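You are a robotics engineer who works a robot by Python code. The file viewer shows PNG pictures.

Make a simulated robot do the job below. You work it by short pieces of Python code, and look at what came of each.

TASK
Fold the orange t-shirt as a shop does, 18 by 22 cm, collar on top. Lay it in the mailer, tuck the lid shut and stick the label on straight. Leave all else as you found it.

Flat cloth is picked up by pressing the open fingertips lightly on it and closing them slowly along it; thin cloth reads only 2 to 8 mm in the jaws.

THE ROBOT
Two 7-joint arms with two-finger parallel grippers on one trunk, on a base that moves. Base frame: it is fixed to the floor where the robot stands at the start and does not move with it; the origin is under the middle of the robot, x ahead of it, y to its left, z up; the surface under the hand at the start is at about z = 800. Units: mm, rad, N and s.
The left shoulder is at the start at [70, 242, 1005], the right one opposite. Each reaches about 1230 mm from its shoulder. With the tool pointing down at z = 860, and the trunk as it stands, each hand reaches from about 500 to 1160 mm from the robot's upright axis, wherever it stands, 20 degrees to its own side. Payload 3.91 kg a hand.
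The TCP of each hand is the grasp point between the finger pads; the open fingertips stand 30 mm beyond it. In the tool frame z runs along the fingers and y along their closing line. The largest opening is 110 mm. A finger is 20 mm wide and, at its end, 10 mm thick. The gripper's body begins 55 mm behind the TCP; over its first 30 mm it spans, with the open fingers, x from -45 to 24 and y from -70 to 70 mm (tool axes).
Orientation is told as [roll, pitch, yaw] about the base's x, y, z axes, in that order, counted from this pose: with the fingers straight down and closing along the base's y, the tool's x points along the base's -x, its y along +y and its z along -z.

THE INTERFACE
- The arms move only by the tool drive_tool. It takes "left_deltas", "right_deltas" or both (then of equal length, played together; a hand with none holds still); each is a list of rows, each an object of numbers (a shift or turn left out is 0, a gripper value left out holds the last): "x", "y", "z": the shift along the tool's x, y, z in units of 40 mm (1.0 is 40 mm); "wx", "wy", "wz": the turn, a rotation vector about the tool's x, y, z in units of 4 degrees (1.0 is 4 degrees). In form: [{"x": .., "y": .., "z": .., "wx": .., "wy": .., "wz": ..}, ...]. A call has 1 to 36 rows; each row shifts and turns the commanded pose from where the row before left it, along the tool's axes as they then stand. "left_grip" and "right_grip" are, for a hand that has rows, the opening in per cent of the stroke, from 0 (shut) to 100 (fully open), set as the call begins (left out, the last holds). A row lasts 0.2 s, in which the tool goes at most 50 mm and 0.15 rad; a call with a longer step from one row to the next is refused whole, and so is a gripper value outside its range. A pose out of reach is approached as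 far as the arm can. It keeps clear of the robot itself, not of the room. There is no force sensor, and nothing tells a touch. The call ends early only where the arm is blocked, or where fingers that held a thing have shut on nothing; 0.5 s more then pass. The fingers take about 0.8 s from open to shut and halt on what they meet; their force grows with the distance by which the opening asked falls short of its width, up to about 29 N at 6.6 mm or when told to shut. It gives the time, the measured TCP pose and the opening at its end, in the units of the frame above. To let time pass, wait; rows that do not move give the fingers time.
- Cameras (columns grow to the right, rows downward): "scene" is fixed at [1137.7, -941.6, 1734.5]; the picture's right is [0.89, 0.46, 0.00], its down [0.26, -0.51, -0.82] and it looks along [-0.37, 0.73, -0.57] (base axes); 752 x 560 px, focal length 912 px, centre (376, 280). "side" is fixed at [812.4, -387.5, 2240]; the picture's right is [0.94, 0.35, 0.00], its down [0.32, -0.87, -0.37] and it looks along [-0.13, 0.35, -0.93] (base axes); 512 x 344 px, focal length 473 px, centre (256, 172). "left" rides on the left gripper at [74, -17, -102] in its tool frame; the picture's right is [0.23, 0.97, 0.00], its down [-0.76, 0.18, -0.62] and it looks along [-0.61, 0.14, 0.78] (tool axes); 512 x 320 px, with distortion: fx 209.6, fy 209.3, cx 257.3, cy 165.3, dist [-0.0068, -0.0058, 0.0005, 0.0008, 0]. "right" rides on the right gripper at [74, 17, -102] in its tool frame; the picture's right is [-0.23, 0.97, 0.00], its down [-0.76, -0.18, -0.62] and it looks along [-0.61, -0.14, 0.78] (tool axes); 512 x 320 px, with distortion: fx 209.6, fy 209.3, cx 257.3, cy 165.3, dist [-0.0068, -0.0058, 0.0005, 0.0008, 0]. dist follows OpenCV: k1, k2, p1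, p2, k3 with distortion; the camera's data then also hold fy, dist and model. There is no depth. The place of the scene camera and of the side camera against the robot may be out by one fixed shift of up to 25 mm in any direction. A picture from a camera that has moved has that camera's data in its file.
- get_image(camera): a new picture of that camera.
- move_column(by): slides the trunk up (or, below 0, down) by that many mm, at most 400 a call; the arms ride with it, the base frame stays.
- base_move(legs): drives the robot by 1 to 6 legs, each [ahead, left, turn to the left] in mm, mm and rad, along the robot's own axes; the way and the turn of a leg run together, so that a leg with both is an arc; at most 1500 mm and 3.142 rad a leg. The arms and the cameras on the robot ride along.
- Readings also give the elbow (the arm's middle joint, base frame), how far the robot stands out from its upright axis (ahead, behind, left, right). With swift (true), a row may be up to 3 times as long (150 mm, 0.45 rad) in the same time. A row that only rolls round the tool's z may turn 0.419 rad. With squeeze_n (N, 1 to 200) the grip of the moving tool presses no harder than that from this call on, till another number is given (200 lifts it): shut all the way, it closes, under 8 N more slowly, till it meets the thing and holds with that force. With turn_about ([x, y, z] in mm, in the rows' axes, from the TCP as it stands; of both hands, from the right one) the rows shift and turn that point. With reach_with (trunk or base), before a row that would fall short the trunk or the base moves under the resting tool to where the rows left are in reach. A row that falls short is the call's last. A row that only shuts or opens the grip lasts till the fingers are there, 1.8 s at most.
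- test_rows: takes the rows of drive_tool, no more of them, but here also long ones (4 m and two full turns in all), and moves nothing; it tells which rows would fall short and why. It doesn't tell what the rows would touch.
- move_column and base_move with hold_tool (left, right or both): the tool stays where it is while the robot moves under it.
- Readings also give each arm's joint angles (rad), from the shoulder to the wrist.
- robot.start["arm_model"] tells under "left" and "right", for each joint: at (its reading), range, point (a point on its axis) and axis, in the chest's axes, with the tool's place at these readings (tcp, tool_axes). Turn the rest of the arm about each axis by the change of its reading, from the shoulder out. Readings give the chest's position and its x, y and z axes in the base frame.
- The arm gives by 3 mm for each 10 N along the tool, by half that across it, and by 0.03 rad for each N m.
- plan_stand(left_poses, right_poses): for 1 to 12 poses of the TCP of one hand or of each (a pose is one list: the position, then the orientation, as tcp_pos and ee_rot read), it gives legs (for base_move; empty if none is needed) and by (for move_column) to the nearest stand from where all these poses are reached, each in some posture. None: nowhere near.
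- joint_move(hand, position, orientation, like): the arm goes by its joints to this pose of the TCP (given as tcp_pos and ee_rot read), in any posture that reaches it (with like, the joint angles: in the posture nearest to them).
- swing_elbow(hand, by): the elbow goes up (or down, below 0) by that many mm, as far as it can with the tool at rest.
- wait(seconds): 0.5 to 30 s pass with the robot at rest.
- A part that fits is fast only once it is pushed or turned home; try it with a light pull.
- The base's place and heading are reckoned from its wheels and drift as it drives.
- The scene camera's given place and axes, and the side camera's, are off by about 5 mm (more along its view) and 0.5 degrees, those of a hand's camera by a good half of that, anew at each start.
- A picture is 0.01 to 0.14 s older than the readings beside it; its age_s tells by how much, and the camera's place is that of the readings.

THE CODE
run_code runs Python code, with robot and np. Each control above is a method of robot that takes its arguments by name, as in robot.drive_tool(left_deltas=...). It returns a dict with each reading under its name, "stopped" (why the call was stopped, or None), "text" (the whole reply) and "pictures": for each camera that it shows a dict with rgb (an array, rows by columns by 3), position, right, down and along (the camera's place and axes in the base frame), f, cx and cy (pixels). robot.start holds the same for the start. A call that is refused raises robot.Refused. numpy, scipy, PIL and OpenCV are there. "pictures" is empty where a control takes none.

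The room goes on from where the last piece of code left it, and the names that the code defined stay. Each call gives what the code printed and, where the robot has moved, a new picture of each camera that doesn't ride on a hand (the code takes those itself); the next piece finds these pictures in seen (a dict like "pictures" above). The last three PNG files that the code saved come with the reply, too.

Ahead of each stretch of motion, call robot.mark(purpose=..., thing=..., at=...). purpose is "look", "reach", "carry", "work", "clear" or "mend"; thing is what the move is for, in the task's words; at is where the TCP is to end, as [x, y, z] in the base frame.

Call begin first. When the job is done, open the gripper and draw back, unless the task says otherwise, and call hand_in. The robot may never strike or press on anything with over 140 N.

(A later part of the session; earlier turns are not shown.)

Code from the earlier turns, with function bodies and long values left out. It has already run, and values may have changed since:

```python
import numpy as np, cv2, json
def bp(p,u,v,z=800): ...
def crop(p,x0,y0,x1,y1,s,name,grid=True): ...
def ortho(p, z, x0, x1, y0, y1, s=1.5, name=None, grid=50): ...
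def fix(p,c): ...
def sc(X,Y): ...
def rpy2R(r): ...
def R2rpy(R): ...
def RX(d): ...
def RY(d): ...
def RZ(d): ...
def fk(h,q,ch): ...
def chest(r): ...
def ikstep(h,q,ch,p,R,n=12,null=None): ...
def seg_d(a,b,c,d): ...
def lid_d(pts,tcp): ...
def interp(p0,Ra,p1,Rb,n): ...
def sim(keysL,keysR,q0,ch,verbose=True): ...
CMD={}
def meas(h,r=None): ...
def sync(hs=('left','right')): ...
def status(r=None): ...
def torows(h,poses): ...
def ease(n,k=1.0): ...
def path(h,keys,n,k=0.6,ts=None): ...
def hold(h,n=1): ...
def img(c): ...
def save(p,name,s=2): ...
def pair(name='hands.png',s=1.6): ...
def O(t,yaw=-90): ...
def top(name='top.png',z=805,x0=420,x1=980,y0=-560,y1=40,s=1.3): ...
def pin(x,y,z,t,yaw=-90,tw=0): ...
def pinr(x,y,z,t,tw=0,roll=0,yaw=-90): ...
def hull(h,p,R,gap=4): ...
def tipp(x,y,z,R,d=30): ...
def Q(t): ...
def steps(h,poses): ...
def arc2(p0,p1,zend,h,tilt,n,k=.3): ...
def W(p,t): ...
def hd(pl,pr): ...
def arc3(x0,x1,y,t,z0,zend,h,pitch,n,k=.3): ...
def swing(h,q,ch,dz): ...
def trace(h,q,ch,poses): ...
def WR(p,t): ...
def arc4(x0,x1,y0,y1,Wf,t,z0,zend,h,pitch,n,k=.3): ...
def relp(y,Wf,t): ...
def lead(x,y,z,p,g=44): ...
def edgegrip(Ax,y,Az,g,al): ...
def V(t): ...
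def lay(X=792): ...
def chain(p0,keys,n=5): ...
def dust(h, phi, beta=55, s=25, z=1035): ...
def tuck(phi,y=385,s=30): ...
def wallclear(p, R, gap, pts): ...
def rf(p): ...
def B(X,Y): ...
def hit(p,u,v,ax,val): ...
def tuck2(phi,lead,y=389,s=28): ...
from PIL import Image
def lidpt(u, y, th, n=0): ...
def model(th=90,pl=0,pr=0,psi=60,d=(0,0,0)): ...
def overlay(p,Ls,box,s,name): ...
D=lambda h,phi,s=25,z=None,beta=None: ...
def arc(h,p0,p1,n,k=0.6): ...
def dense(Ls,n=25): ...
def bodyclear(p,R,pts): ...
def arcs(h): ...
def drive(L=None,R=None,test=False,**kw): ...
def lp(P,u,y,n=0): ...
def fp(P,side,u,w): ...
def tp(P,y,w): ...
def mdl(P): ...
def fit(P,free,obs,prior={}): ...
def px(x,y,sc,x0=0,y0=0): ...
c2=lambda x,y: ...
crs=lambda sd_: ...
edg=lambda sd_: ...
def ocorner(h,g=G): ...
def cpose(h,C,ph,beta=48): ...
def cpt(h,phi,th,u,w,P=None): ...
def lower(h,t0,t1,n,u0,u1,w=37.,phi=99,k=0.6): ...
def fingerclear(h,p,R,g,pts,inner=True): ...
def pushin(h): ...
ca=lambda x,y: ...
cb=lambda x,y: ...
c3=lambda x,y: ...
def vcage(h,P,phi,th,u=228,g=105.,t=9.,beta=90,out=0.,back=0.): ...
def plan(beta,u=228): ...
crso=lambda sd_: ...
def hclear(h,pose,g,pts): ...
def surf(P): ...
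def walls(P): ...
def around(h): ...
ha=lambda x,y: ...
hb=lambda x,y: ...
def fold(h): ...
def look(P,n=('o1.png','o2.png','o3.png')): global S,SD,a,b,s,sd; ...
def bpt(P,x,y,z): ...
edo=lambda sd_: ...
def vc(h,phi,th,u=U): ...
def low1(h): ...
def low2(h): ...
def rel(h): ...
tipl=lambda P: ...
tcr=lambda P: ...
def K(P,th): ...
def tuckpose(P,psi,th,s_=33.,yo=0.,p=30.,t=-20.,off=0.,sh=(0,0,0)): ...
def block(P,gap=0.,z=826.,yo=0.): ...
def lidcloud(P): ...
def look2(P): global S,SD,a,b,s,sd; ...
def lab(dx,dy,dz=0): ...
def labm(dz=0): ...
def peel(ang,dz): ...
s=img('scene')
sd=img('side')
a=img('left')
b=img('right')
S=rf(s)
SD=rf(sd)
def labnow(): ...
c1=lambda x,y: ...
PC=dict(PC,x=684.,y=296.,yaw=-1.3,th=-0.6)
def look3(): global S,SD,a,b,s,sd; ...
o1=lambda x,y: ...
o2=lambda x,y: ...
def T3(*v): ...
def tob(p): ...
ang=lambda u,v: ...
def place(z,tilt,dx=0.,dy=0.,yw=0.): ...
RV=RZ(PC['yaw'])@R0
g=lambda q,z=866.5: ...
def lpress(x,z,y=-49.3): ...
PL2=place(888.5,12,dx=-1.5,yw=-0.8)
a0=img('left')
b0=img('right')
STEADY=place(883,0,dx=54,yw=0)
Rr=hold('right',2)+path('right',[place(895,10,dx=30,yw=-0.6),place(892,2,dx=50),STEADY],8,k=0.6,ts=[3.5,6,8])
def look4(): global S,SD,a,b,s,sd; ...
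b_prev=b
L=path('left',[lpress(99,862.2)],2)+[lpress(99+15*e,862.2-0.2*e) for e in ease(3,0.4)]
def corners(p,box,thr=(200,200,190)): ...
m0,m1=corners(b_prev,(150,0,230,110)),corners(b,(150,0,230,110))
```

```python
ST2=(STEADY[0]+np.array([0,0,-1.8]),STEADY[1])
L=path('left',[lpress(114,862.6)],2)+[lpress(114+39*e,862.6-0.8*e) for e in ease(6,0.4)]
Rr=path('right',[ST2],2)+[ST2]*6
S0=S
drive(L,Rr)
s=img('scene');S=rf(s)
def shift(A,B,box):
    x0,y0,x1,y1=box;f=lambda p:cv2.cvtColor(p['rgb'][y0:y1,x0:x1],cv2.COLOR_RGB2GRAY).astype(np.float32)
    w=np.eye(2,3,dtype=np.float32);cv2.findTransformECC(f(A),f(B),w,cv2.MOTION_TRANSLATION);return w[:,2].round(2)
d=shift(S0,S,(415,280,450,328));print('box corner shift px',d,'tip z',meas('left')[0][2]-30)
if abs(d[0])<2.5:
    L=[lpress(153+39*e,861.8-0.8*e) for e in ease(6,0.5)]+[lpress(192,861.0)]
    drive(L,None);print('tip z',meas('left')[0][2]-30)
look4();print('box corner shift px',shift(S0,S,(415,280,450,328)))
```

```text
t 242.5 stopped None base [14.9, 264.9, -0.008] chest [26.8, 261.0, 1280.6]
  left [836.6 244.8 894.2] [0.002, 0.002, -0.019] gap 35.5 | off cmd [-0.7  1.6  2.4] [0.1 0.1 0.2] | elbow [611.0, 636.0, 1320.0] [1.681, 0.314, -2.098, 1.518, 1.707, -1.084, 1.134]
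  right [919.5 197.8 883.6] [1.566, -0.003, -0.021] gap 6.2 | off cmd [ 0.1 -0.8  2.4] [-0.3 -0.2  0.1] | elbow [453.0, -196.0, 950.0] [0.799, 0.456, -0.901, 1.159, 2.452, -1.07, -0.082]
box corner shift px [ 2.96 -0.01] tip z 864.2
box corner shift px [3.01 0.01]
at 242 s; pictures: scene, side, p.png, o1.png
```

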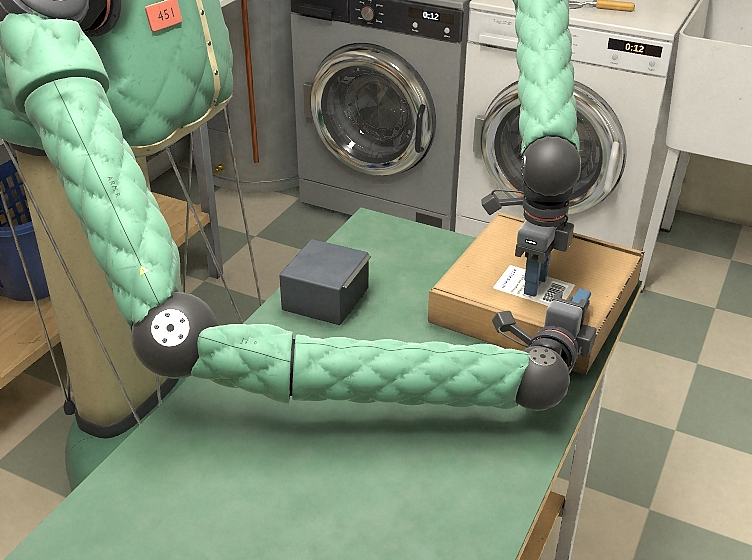

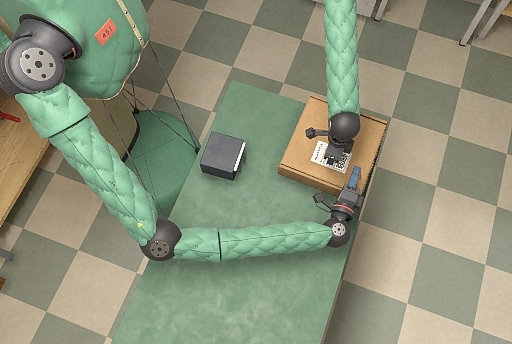

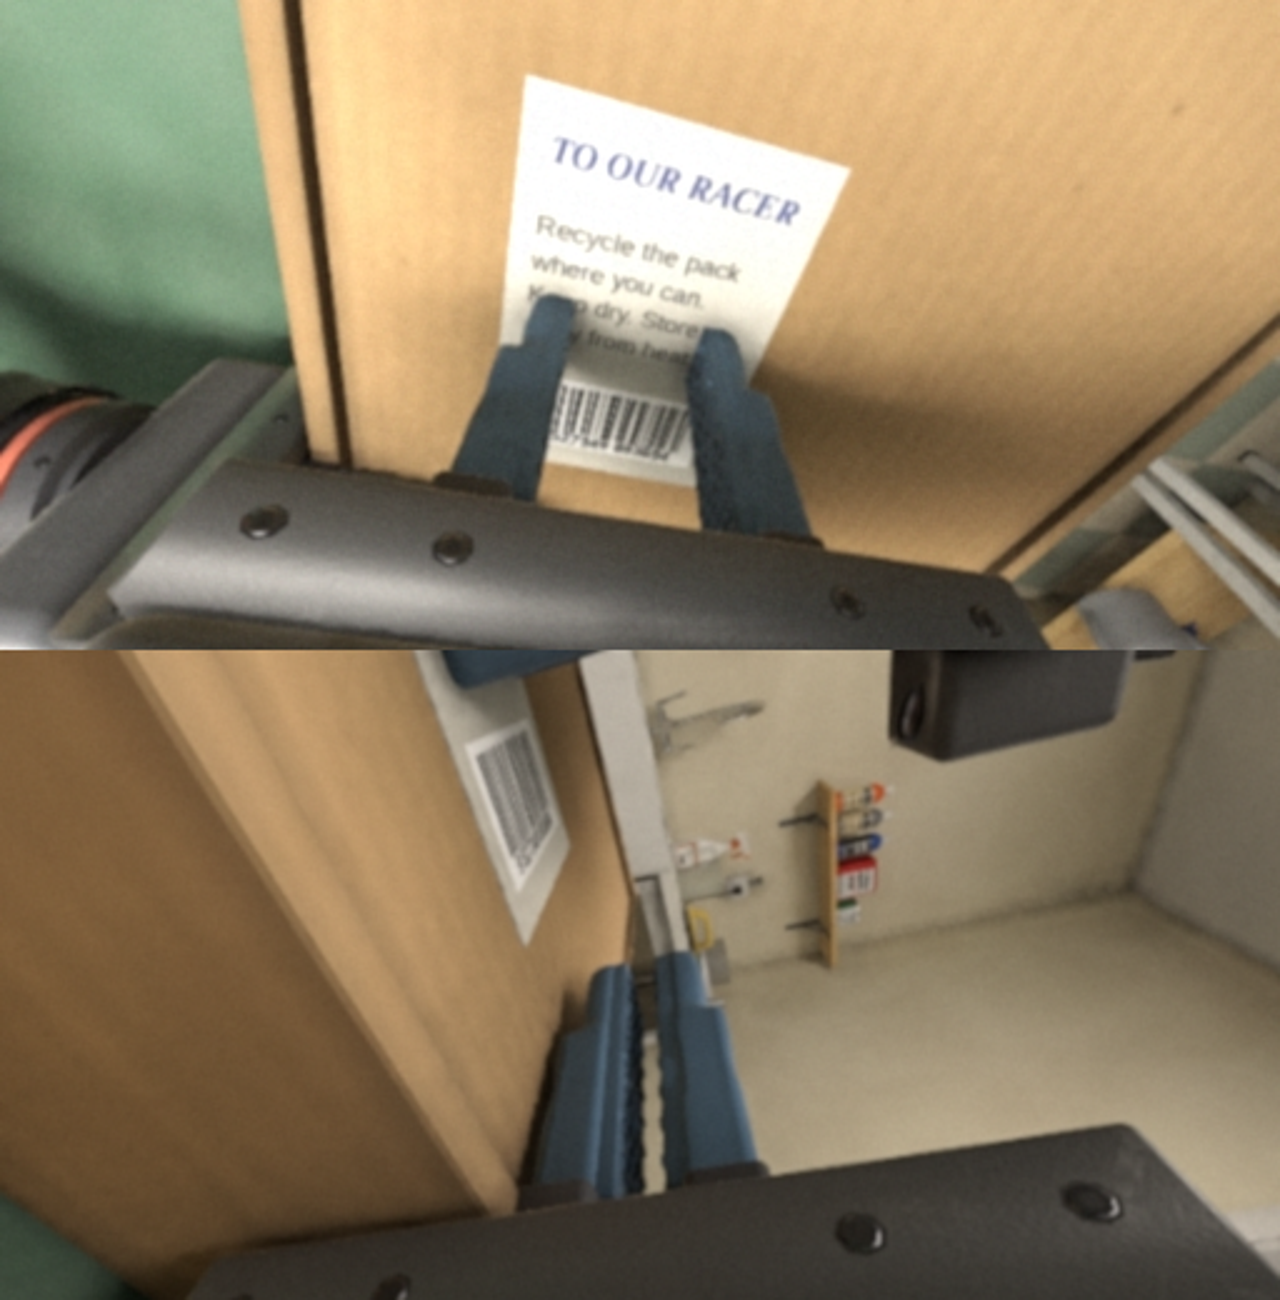

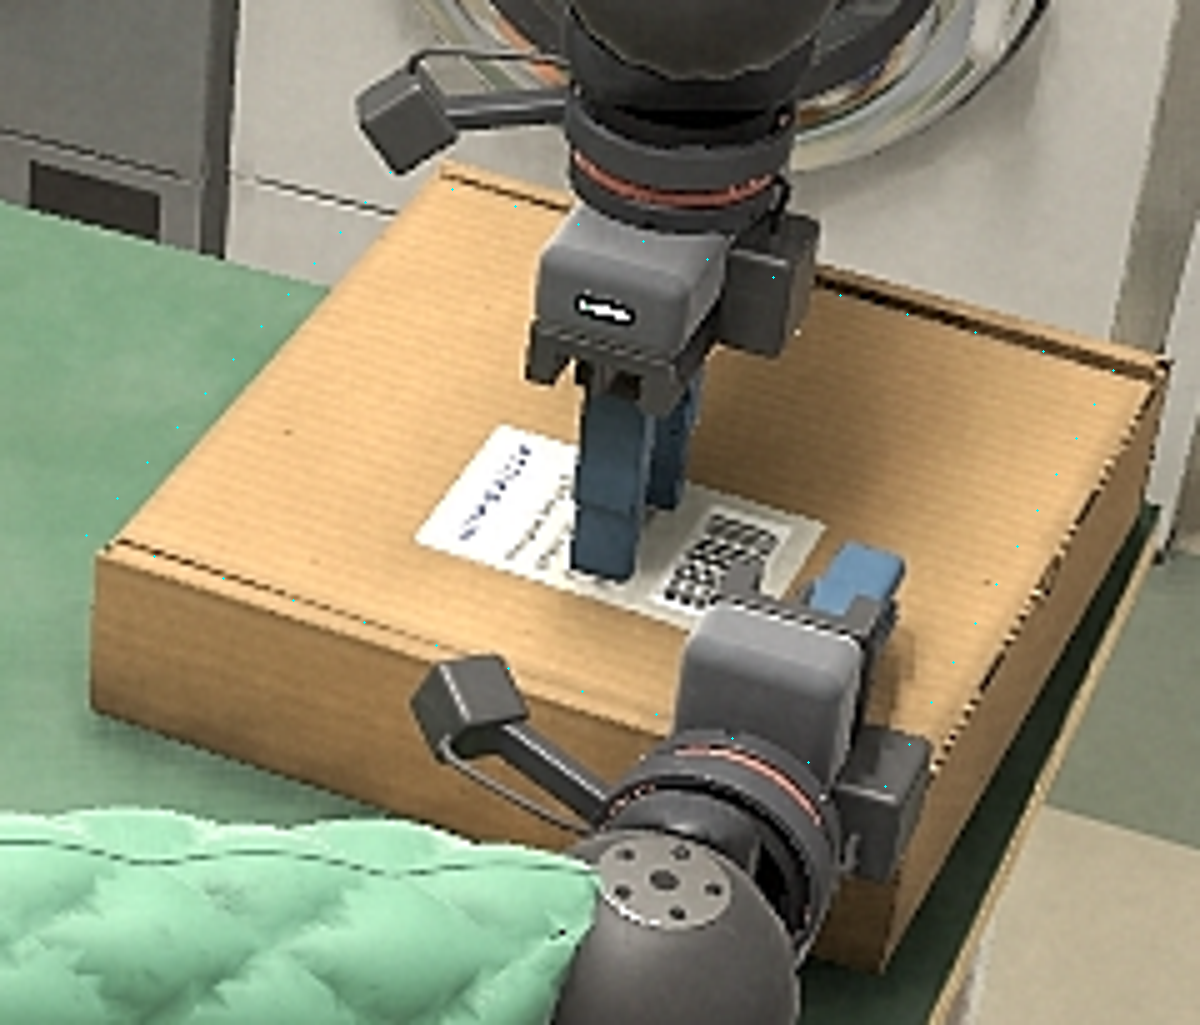

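```python
L=[lpress(153+48*e,862.1-0.9*e,y=-49.3) for e in ease(7,0.5)]
drive(L,None);print('tip z',meas('left')[0][2]-30)
look4();print('box corner shift px',shift(S0,S,(415,280,450,328)))
overlay(SD,mdl(PC)[:1],(265,85,400,215),8,'o2.png');
```

```text
t 244.2 stopped None base [14.8, 264.9, -0.008] chest [27.1, 260.5, 1280.3]
  left [883.7 243.  893.5] [0.002, 0.003, -0.021] gap 35.5 | off cmd [-1.6  0.9  2.3] [0.1 0.2 0.1] | elbow [616.0, 615.0, 1309.0] [1.658, 0.276, -2.086, 1.379, 1.758, -1.105, 1.028]
  right [919.6 197.4 883.7] [1.562, -0.004, -0.021] gap 6.7 | off cmd [ 0.2 -1.2  2.5] [-0.5 -0.2  0.1] | elbow [454.0, -198.0, 951.0] [0.803, 0.459, -0.908, 1.162, 2.456, -1.066, -0.082]
tip z 863.5
box corner shift px [ 6.47 -0.11]
at 244 s; pictures: scene, side, p.png, o1.png, o2.png
```

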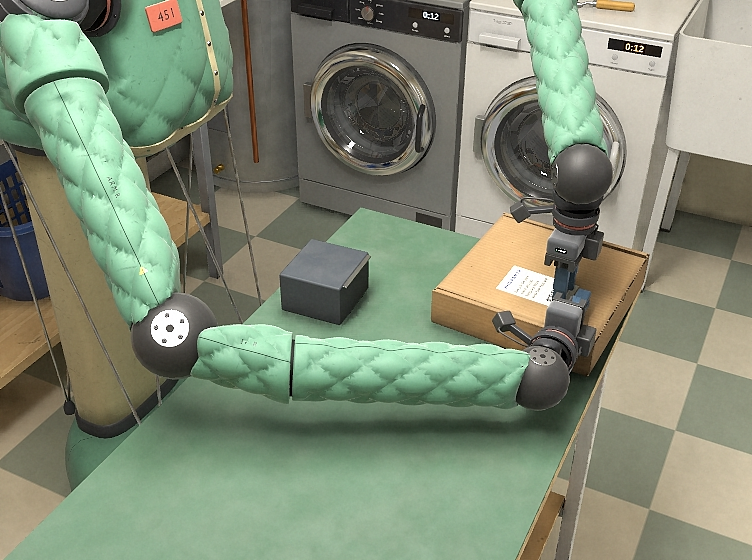

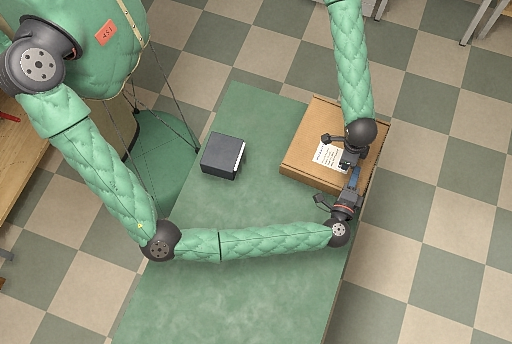

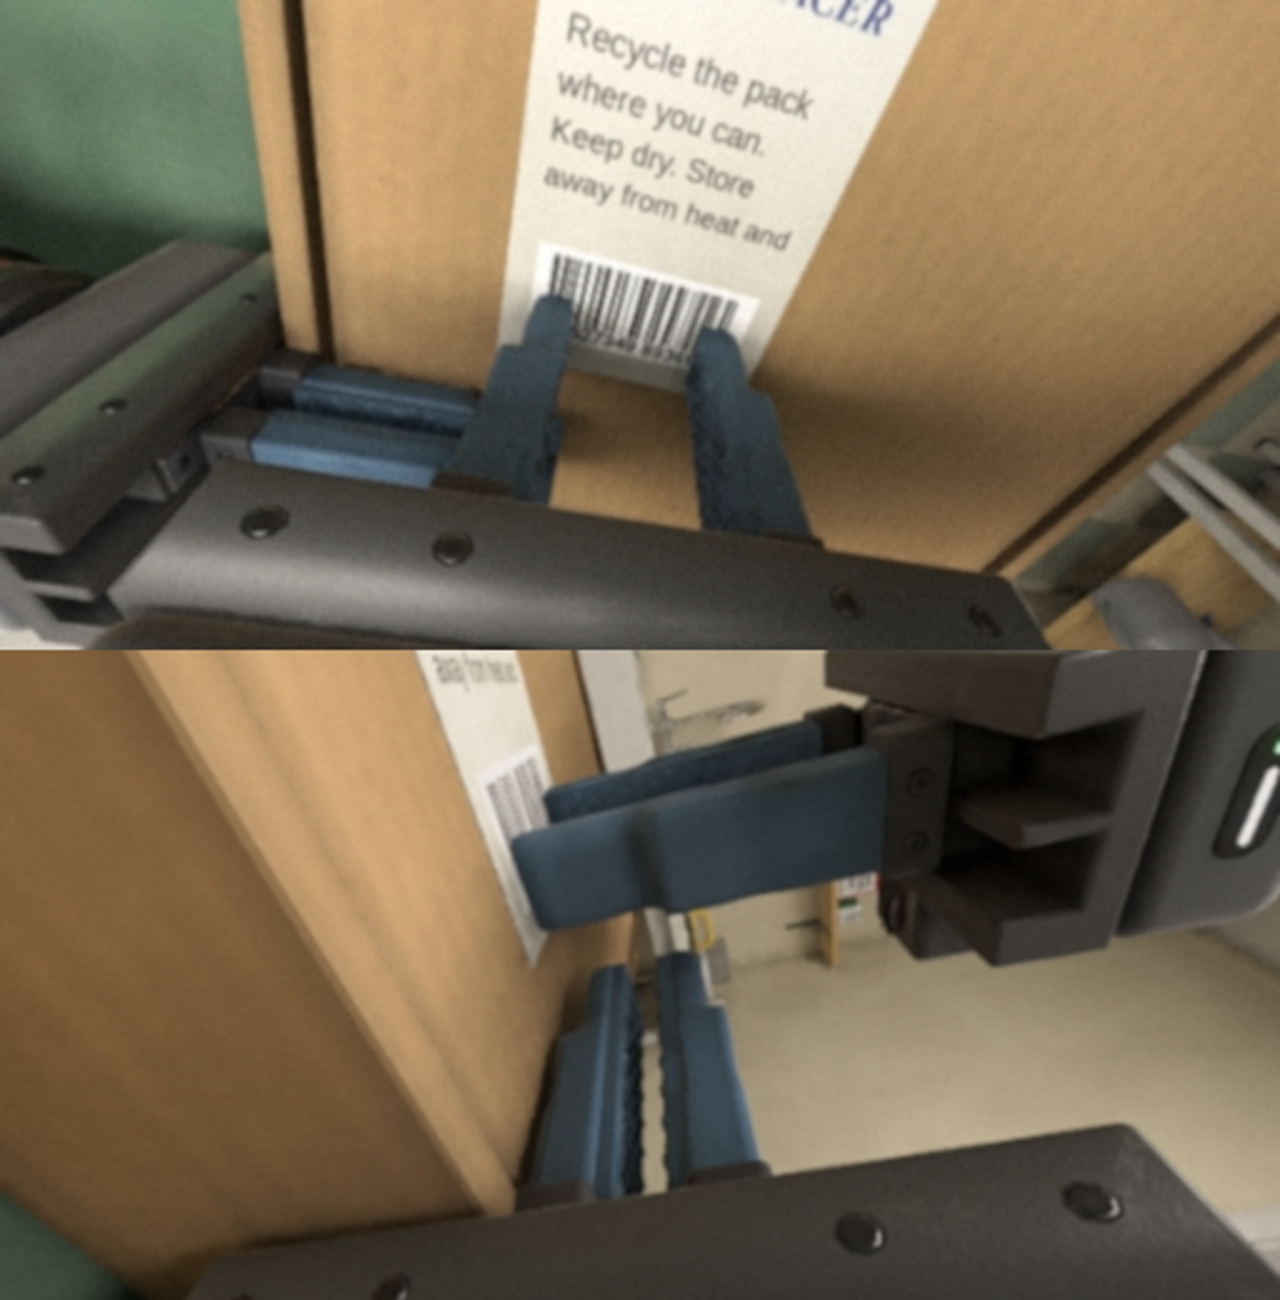

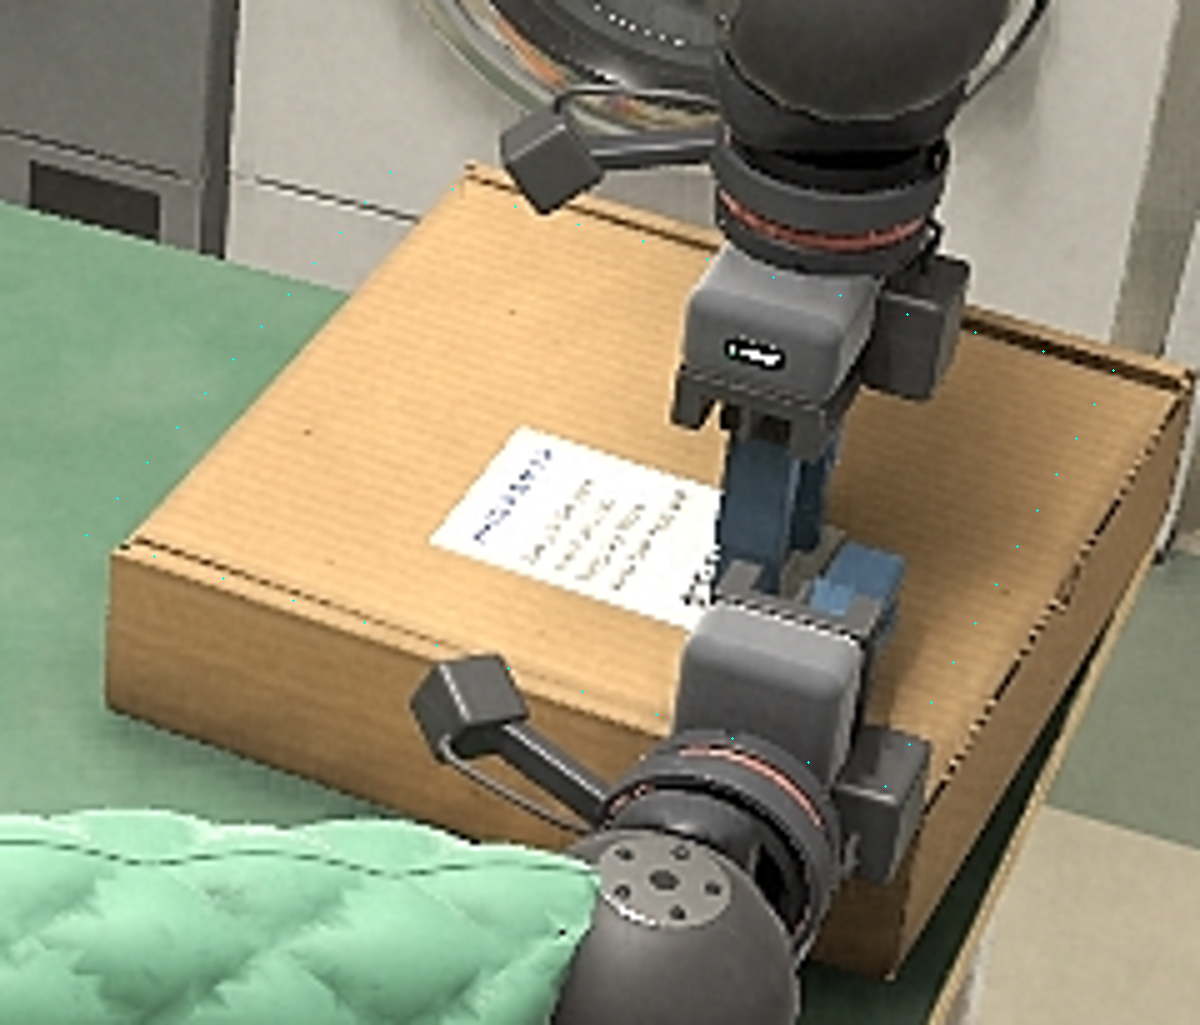

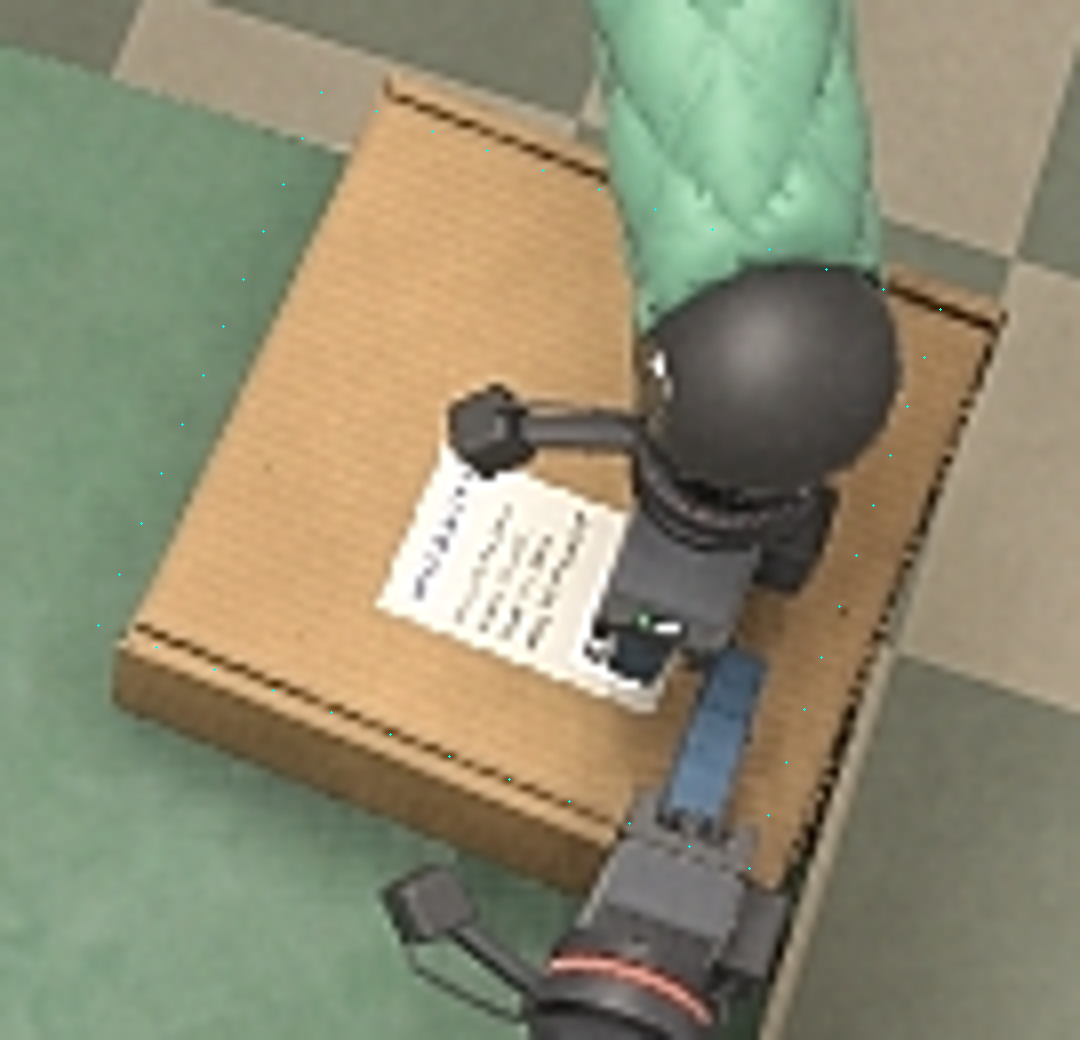

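```python
o1=lambda x,y:px(x,y,5,410,180)
obs=[(S,o1(107,706),lambda P:bpt(P,0,-P['bw'],801)),(S,o1(892,978),lambda P:bpt(P,P['bl'],-P['bw'],801)),(S,o1(111,551),lambda P:bpt(P,0,-P['bw'],P['zt'])),(S,o1(470,163),lambda P:bpt(P,0,P['bw'],P['zt'])),(S,o1(1196,371),lambda P:bpt(P,P['bl'],P['bw'],P['zt']))]
P9=fit(PC,['x','y','yaw'],obs)
PT=dict(P9,x=659.,y=287.,yaw=0.)
p,R=CMD['left'];loc=RZ(-P9['yaw'])@(p-np.array([P9['x'],P9['y'],0]))
tgt=np.array([PT['x'],PT['y'],0])+RZ(PT['yaw'])@loc;tgt[2]-=0.6
Rt=RZ(PT['yaw']-P9['yaw'])@R
print(p.round(1),tgt.round(1))
old=CMD['left'];L1=path('left',[(p+np.array([0,0,-0.6]),R)],4);CMD['left']=L1[-1]
L=L1+path('left',[(tgt,Rt)],9,k=0.8);CMD['left']=old
pr,Rr0=CMD['right']
Rr=path('right',[(pr+np.array([0,-6,16]),Rr0),(pr+np.array([-4,-60,38]),Rr0),(np.array([800,-10,1000.]),RX(-25)@Rr0)],13,k=0.5,ts=[2,4.5,13])
print(steps('left',L),steps('right',Rr),[min(hclear('right',p_,7,lidcloud(P9))) for p_ in Rr[:6]],[round(hd(l,p_)) for l,p_ in zip(L,Rr)])
robot.mark(purpose='mend',thing='mailer',at=[float(v) for v in tgt])
drive(L,Rr)
look4();overlay(S,mdl(PT)[:1]+mdl(PT)[4:],(390,180,650,385),4.6,'o1.png');
```

```text
{'x': 701.1, 'y': 303.8, 'yaw': -3.6} res [-0.2  0.3 -0.2  0.9  0.6 -0.8 -0.5 -0.4  0.2 -0.4]
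[885.3 242.1 891.2] [846.8 236.9 890.6]
0.12 0.61 [np.float64(0.3), np.float64(6.7), np.float64(14.0), np.float64(24.3), np.float64(35.8), np.float64(50.8)] [15, 15, 16, 8, 14, 35, 57, 77, 95, 111, 125, 137, 146]
t 247.3 stopped None base [14.9, 264.9, -0.008] chest [26.5, 258.1, 1280.5]
  left [846.6 238.  893.7] [0.002, 0.002, 0.037] gap 35.8 | off cmd [-0.2  1.1  3.1] [ 0.1  0.1 -0.2] | elbow [613.0, 628.0, 1318.0] [1.676, 0.298, -2.096, 1.485, 1.723, -1.086, 1.169]
  right [ 799.4  -10.6 1000.1] [1.134, -0.01, -0.024] gap 8.0 | off cmd [-0.6 -0.6  0.1] [-0.  -0.  -0.2] | elbow [343.0, -417.0, 1093.0] [0.892, 0.986, -0.995, 1.669, 2.26, -1.045, 0.279]
at 247 s; pictures: scene, side, p.png, o1.png
```

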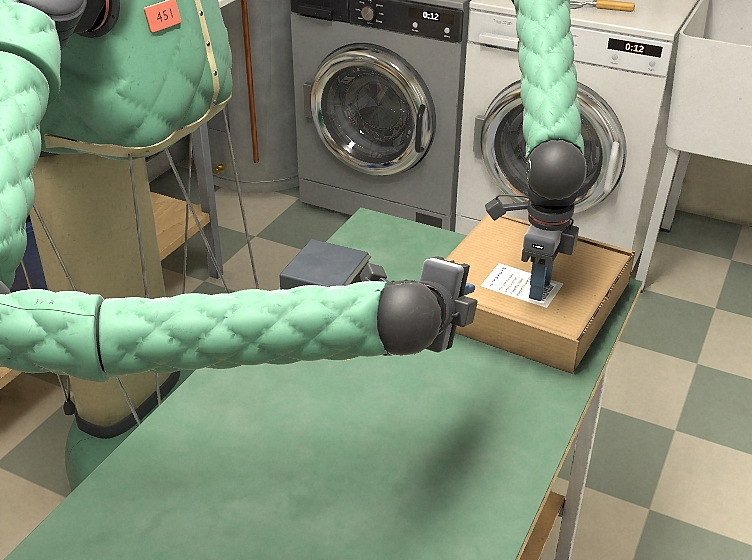

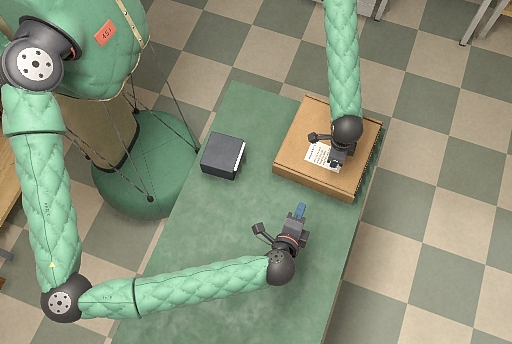

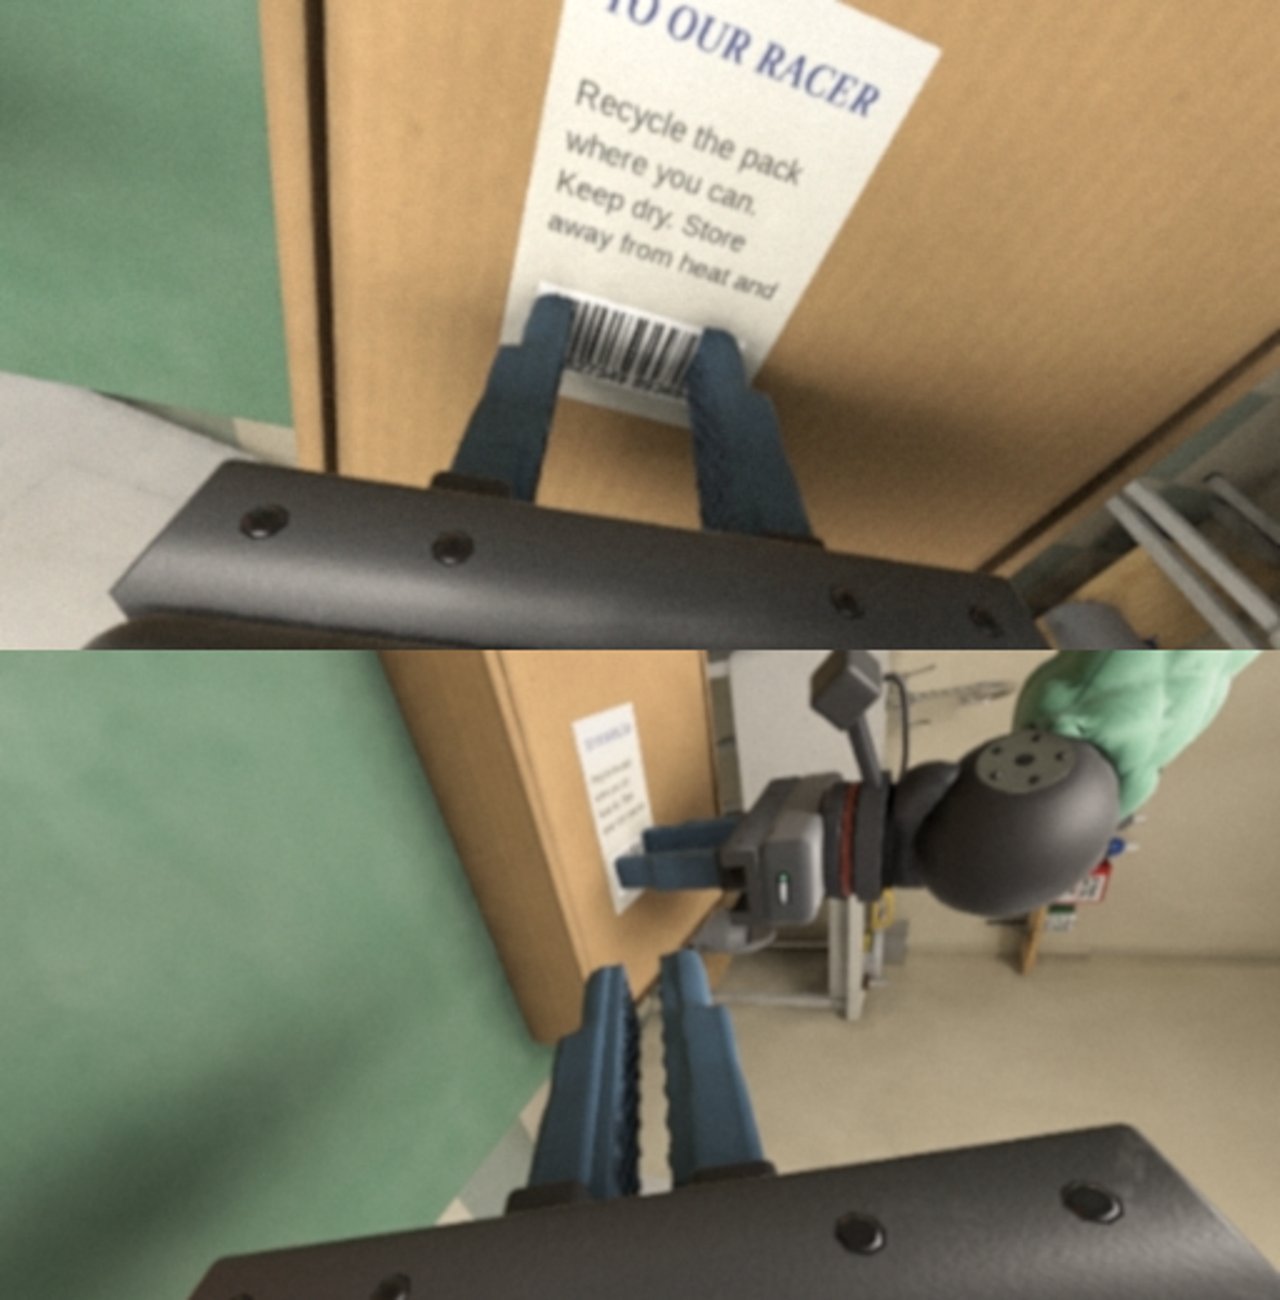

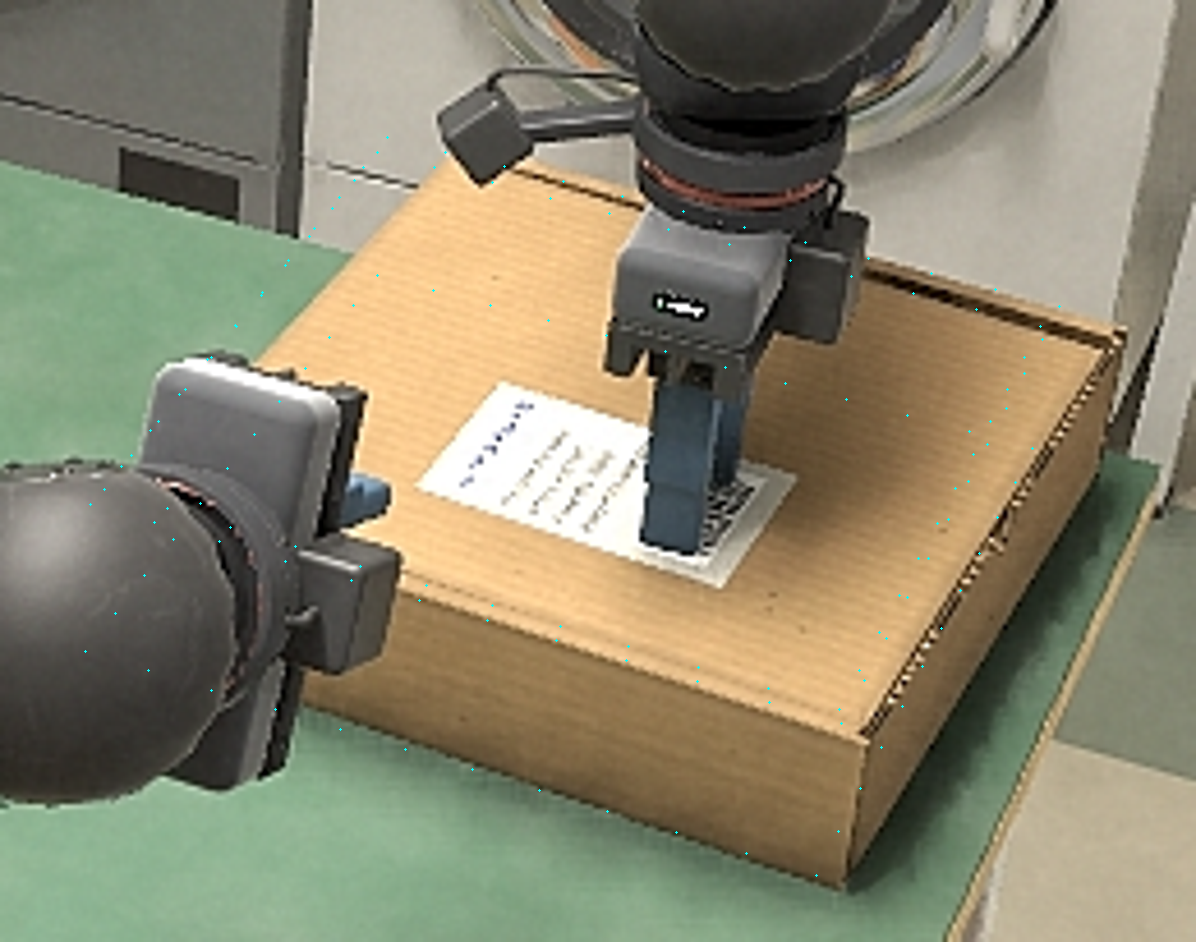

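```python
p,R=CMD['left'];pr,Rr0=CMD['right']
EL=(np.array([740,470,1060.]),RX(-15)@R);ER=(np.array([690,-150,1070.]),RX(-25)@Rr0)
L=path('left',[(p+np.array([0,2,50]),R),EL],13,k=0.6,ts=[4,13]);Rr=path('right',[ER],13,k=0.6)
print(steps('left',L),steps('right',Rr))
robot.mark(purpose='clear',thing='label',at=[float(v) for v in EL[0]])
drive(L[:3],Rr[:3],rg=70,quiet=True)
drive(L[3:],Rr[3:],lg=70)
s=img('scene');sd=img('side');a=img('left');b=img('right');S=rf(s);SD=rf(sd)
crop(S,395,190,655,390,5,'o1.png')
ortho(S,864.5,640,990,120,470,s=3,name='o2.png',grid=0)
ortho(SD,864.5,640,990,120,470,s=3,name='o3.png',grid=0);
```

```text
0.9 0.38
t 251.5 stopped None base [14.8, 264.9, -0.008] chest [24.9, 260.0, 1280.1]
  left [ 739.9  470.5 1059.8] [-0.262, 0.012, 0.038] gap 69.8 | off cmd [-0.1  0.5 -0.2] [-0.   0.1 -0. ] | elbow [436.0, 908.0, 1373.0] [1.876, 0.911, -2.019, 1.953, 1.824, -1.093, 0.981]
  right [ 690.4 -150.9 1069.2] [0.707, -0.016, -0.016] gap 70.3 | off cmd [ 0.4 -0.9 -0.8] [ 0.5  0.1 -0.1] | elbow [229.0, -497.0, 1207.0] [1.005, 1.316, -1.03, 1.904, 2.049, -1.236, 0.452]
at 252 s; pictures: scene, side, o1.png, o2.png, o3.png
```

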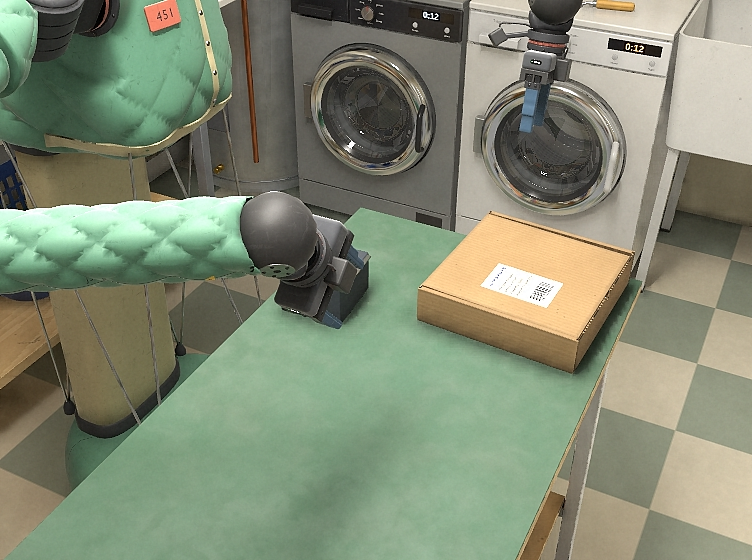

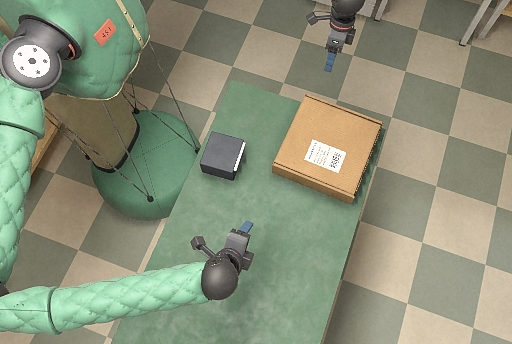

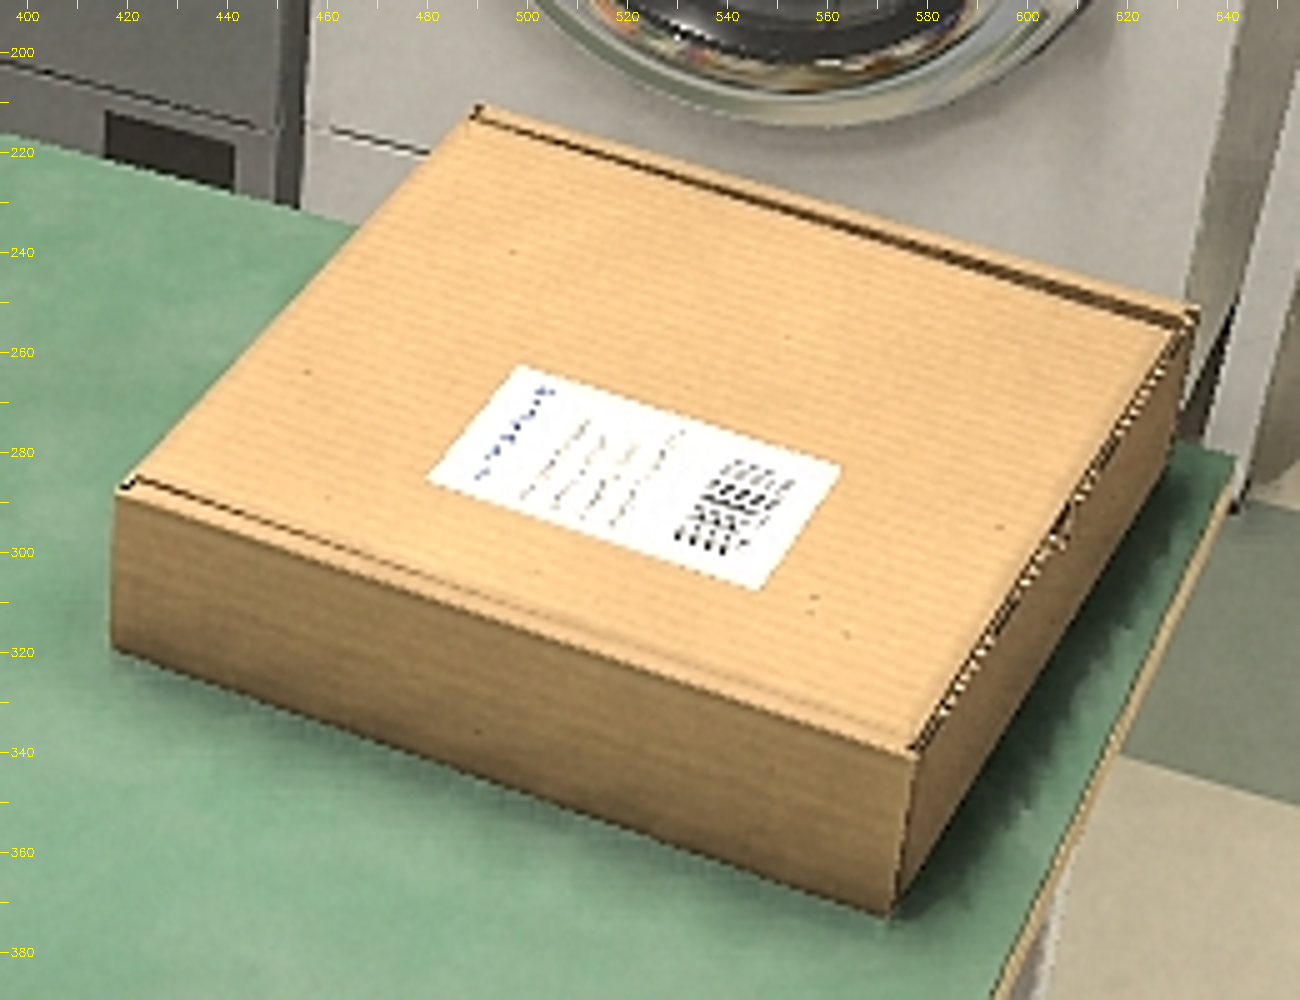

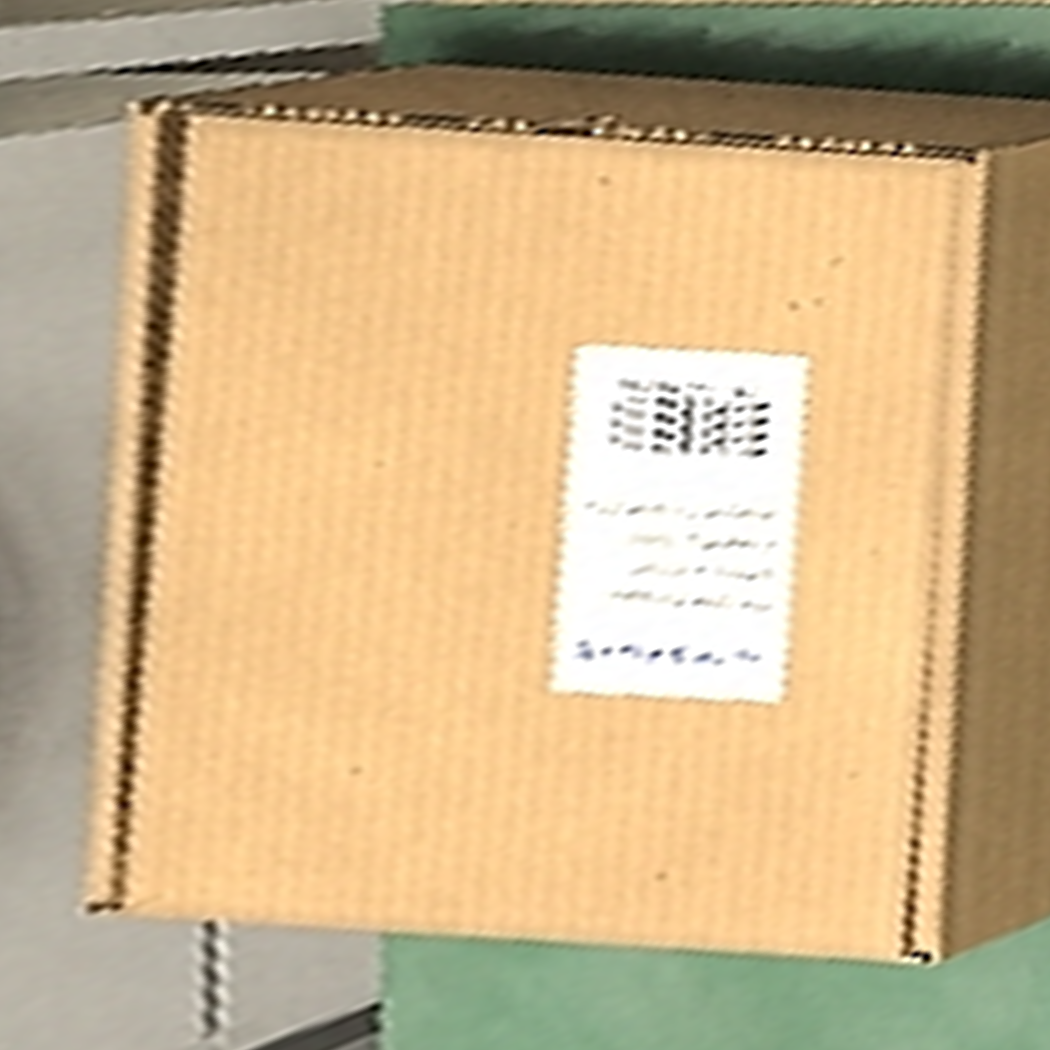

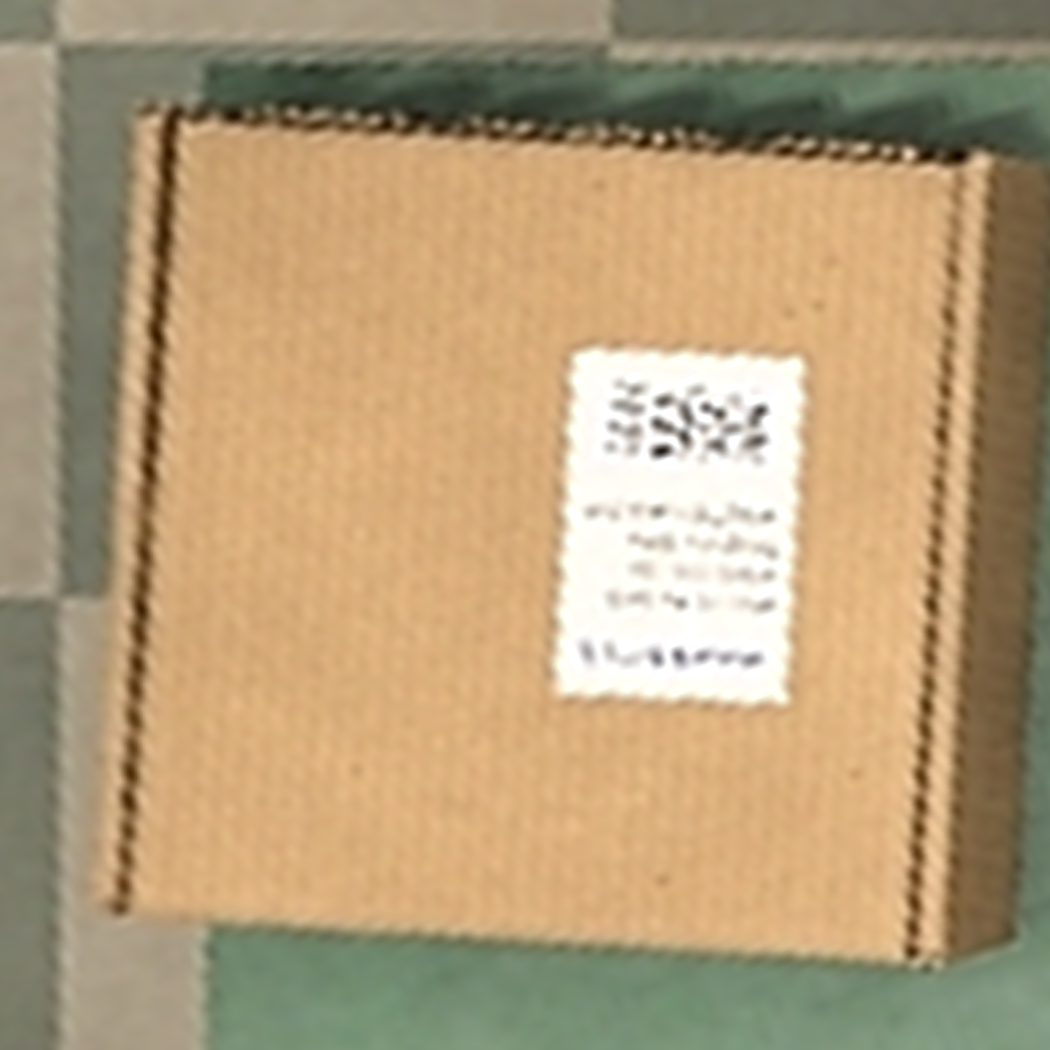

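```python
S0=S;robot.wait(seconds=6)
s=img('scene');sd=img('side');S=rf(s);SD=rf(sd)
print('lid/label shift px',shift(S0,S,(475,255,570,315)),'front edge',shift(S0,S,(570,250,640,345)))
c1=lambda x,y:px(x,y,5,395,190)
obs=[(S,c1(112,648),lambda P:bpt(P,0,-P['bw'],801)),(S,c1(890,918),lambda P:bpt(P,P['bl'],-P['bw'],801)),(S,c1(914,757),lambda P:bpt(P,P['bl'],-P['bw'],P['zt'])),(S,c1(116,490),lambda P:bpt(P,0,-P['bw'],P['zt'])),(S,c1(478,102),lambda P:bpt(P,0,P['bw'],P['zt'])),(S,c1(1200,310),lambda P:bpt(P,P['bl'],P['bw'],P['zt']))]
PC=fit(PC,['x','y','yaw'],obs);c=bpt(PC,135,0,801);print('centre',c.round(1),'moved',np.linalg.norm(c[:2]-[793,283]).round())
Lc=[np.array(bp(S,*c1(*q),864.5)) for q in((428,479),(759,591),(843,466),(520,363))]
print([tob(q)[:2].round() for q in Lc],'skew',ang(Lc[0],Lc[1]),ang(Lc[3],Lc[2]),ang(Lc[0],Lc[3])-90,ang(Lc[1],Lc[2])-90)
st=robot.start['pictures']['side'] if 'side' in robot.start['pictures'] else None
if st is not None: print('printer shift px vs start',shift(st,sd,(194,150,222,184)))
crop(S,395,190,655,390,5,'o1.png')
```

```text
lid/label shift px [ 0.01 -0.  ] front edge [-0.01  0.01]
{'x': 678.0, 'y': 298.1, 'yaw': -3.5} res [-0.3 -0.1 -0.3  0.5  0.5 -0.3  0.2 -0.5 -0.2  0.3  0.  -0. ]
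centre [812.7 289.8 801. ] moved 21.0
[array([ 84., -83.]), array([199., -85.]), array([197.,  -7.]), array([82., -6.])] skew -1.2 -0.8 1.2999999999999972 1.0999999999999943
printer shift px vs start [3.73 1.46]
at 258 s; pictures: scene, side, o1.png
```

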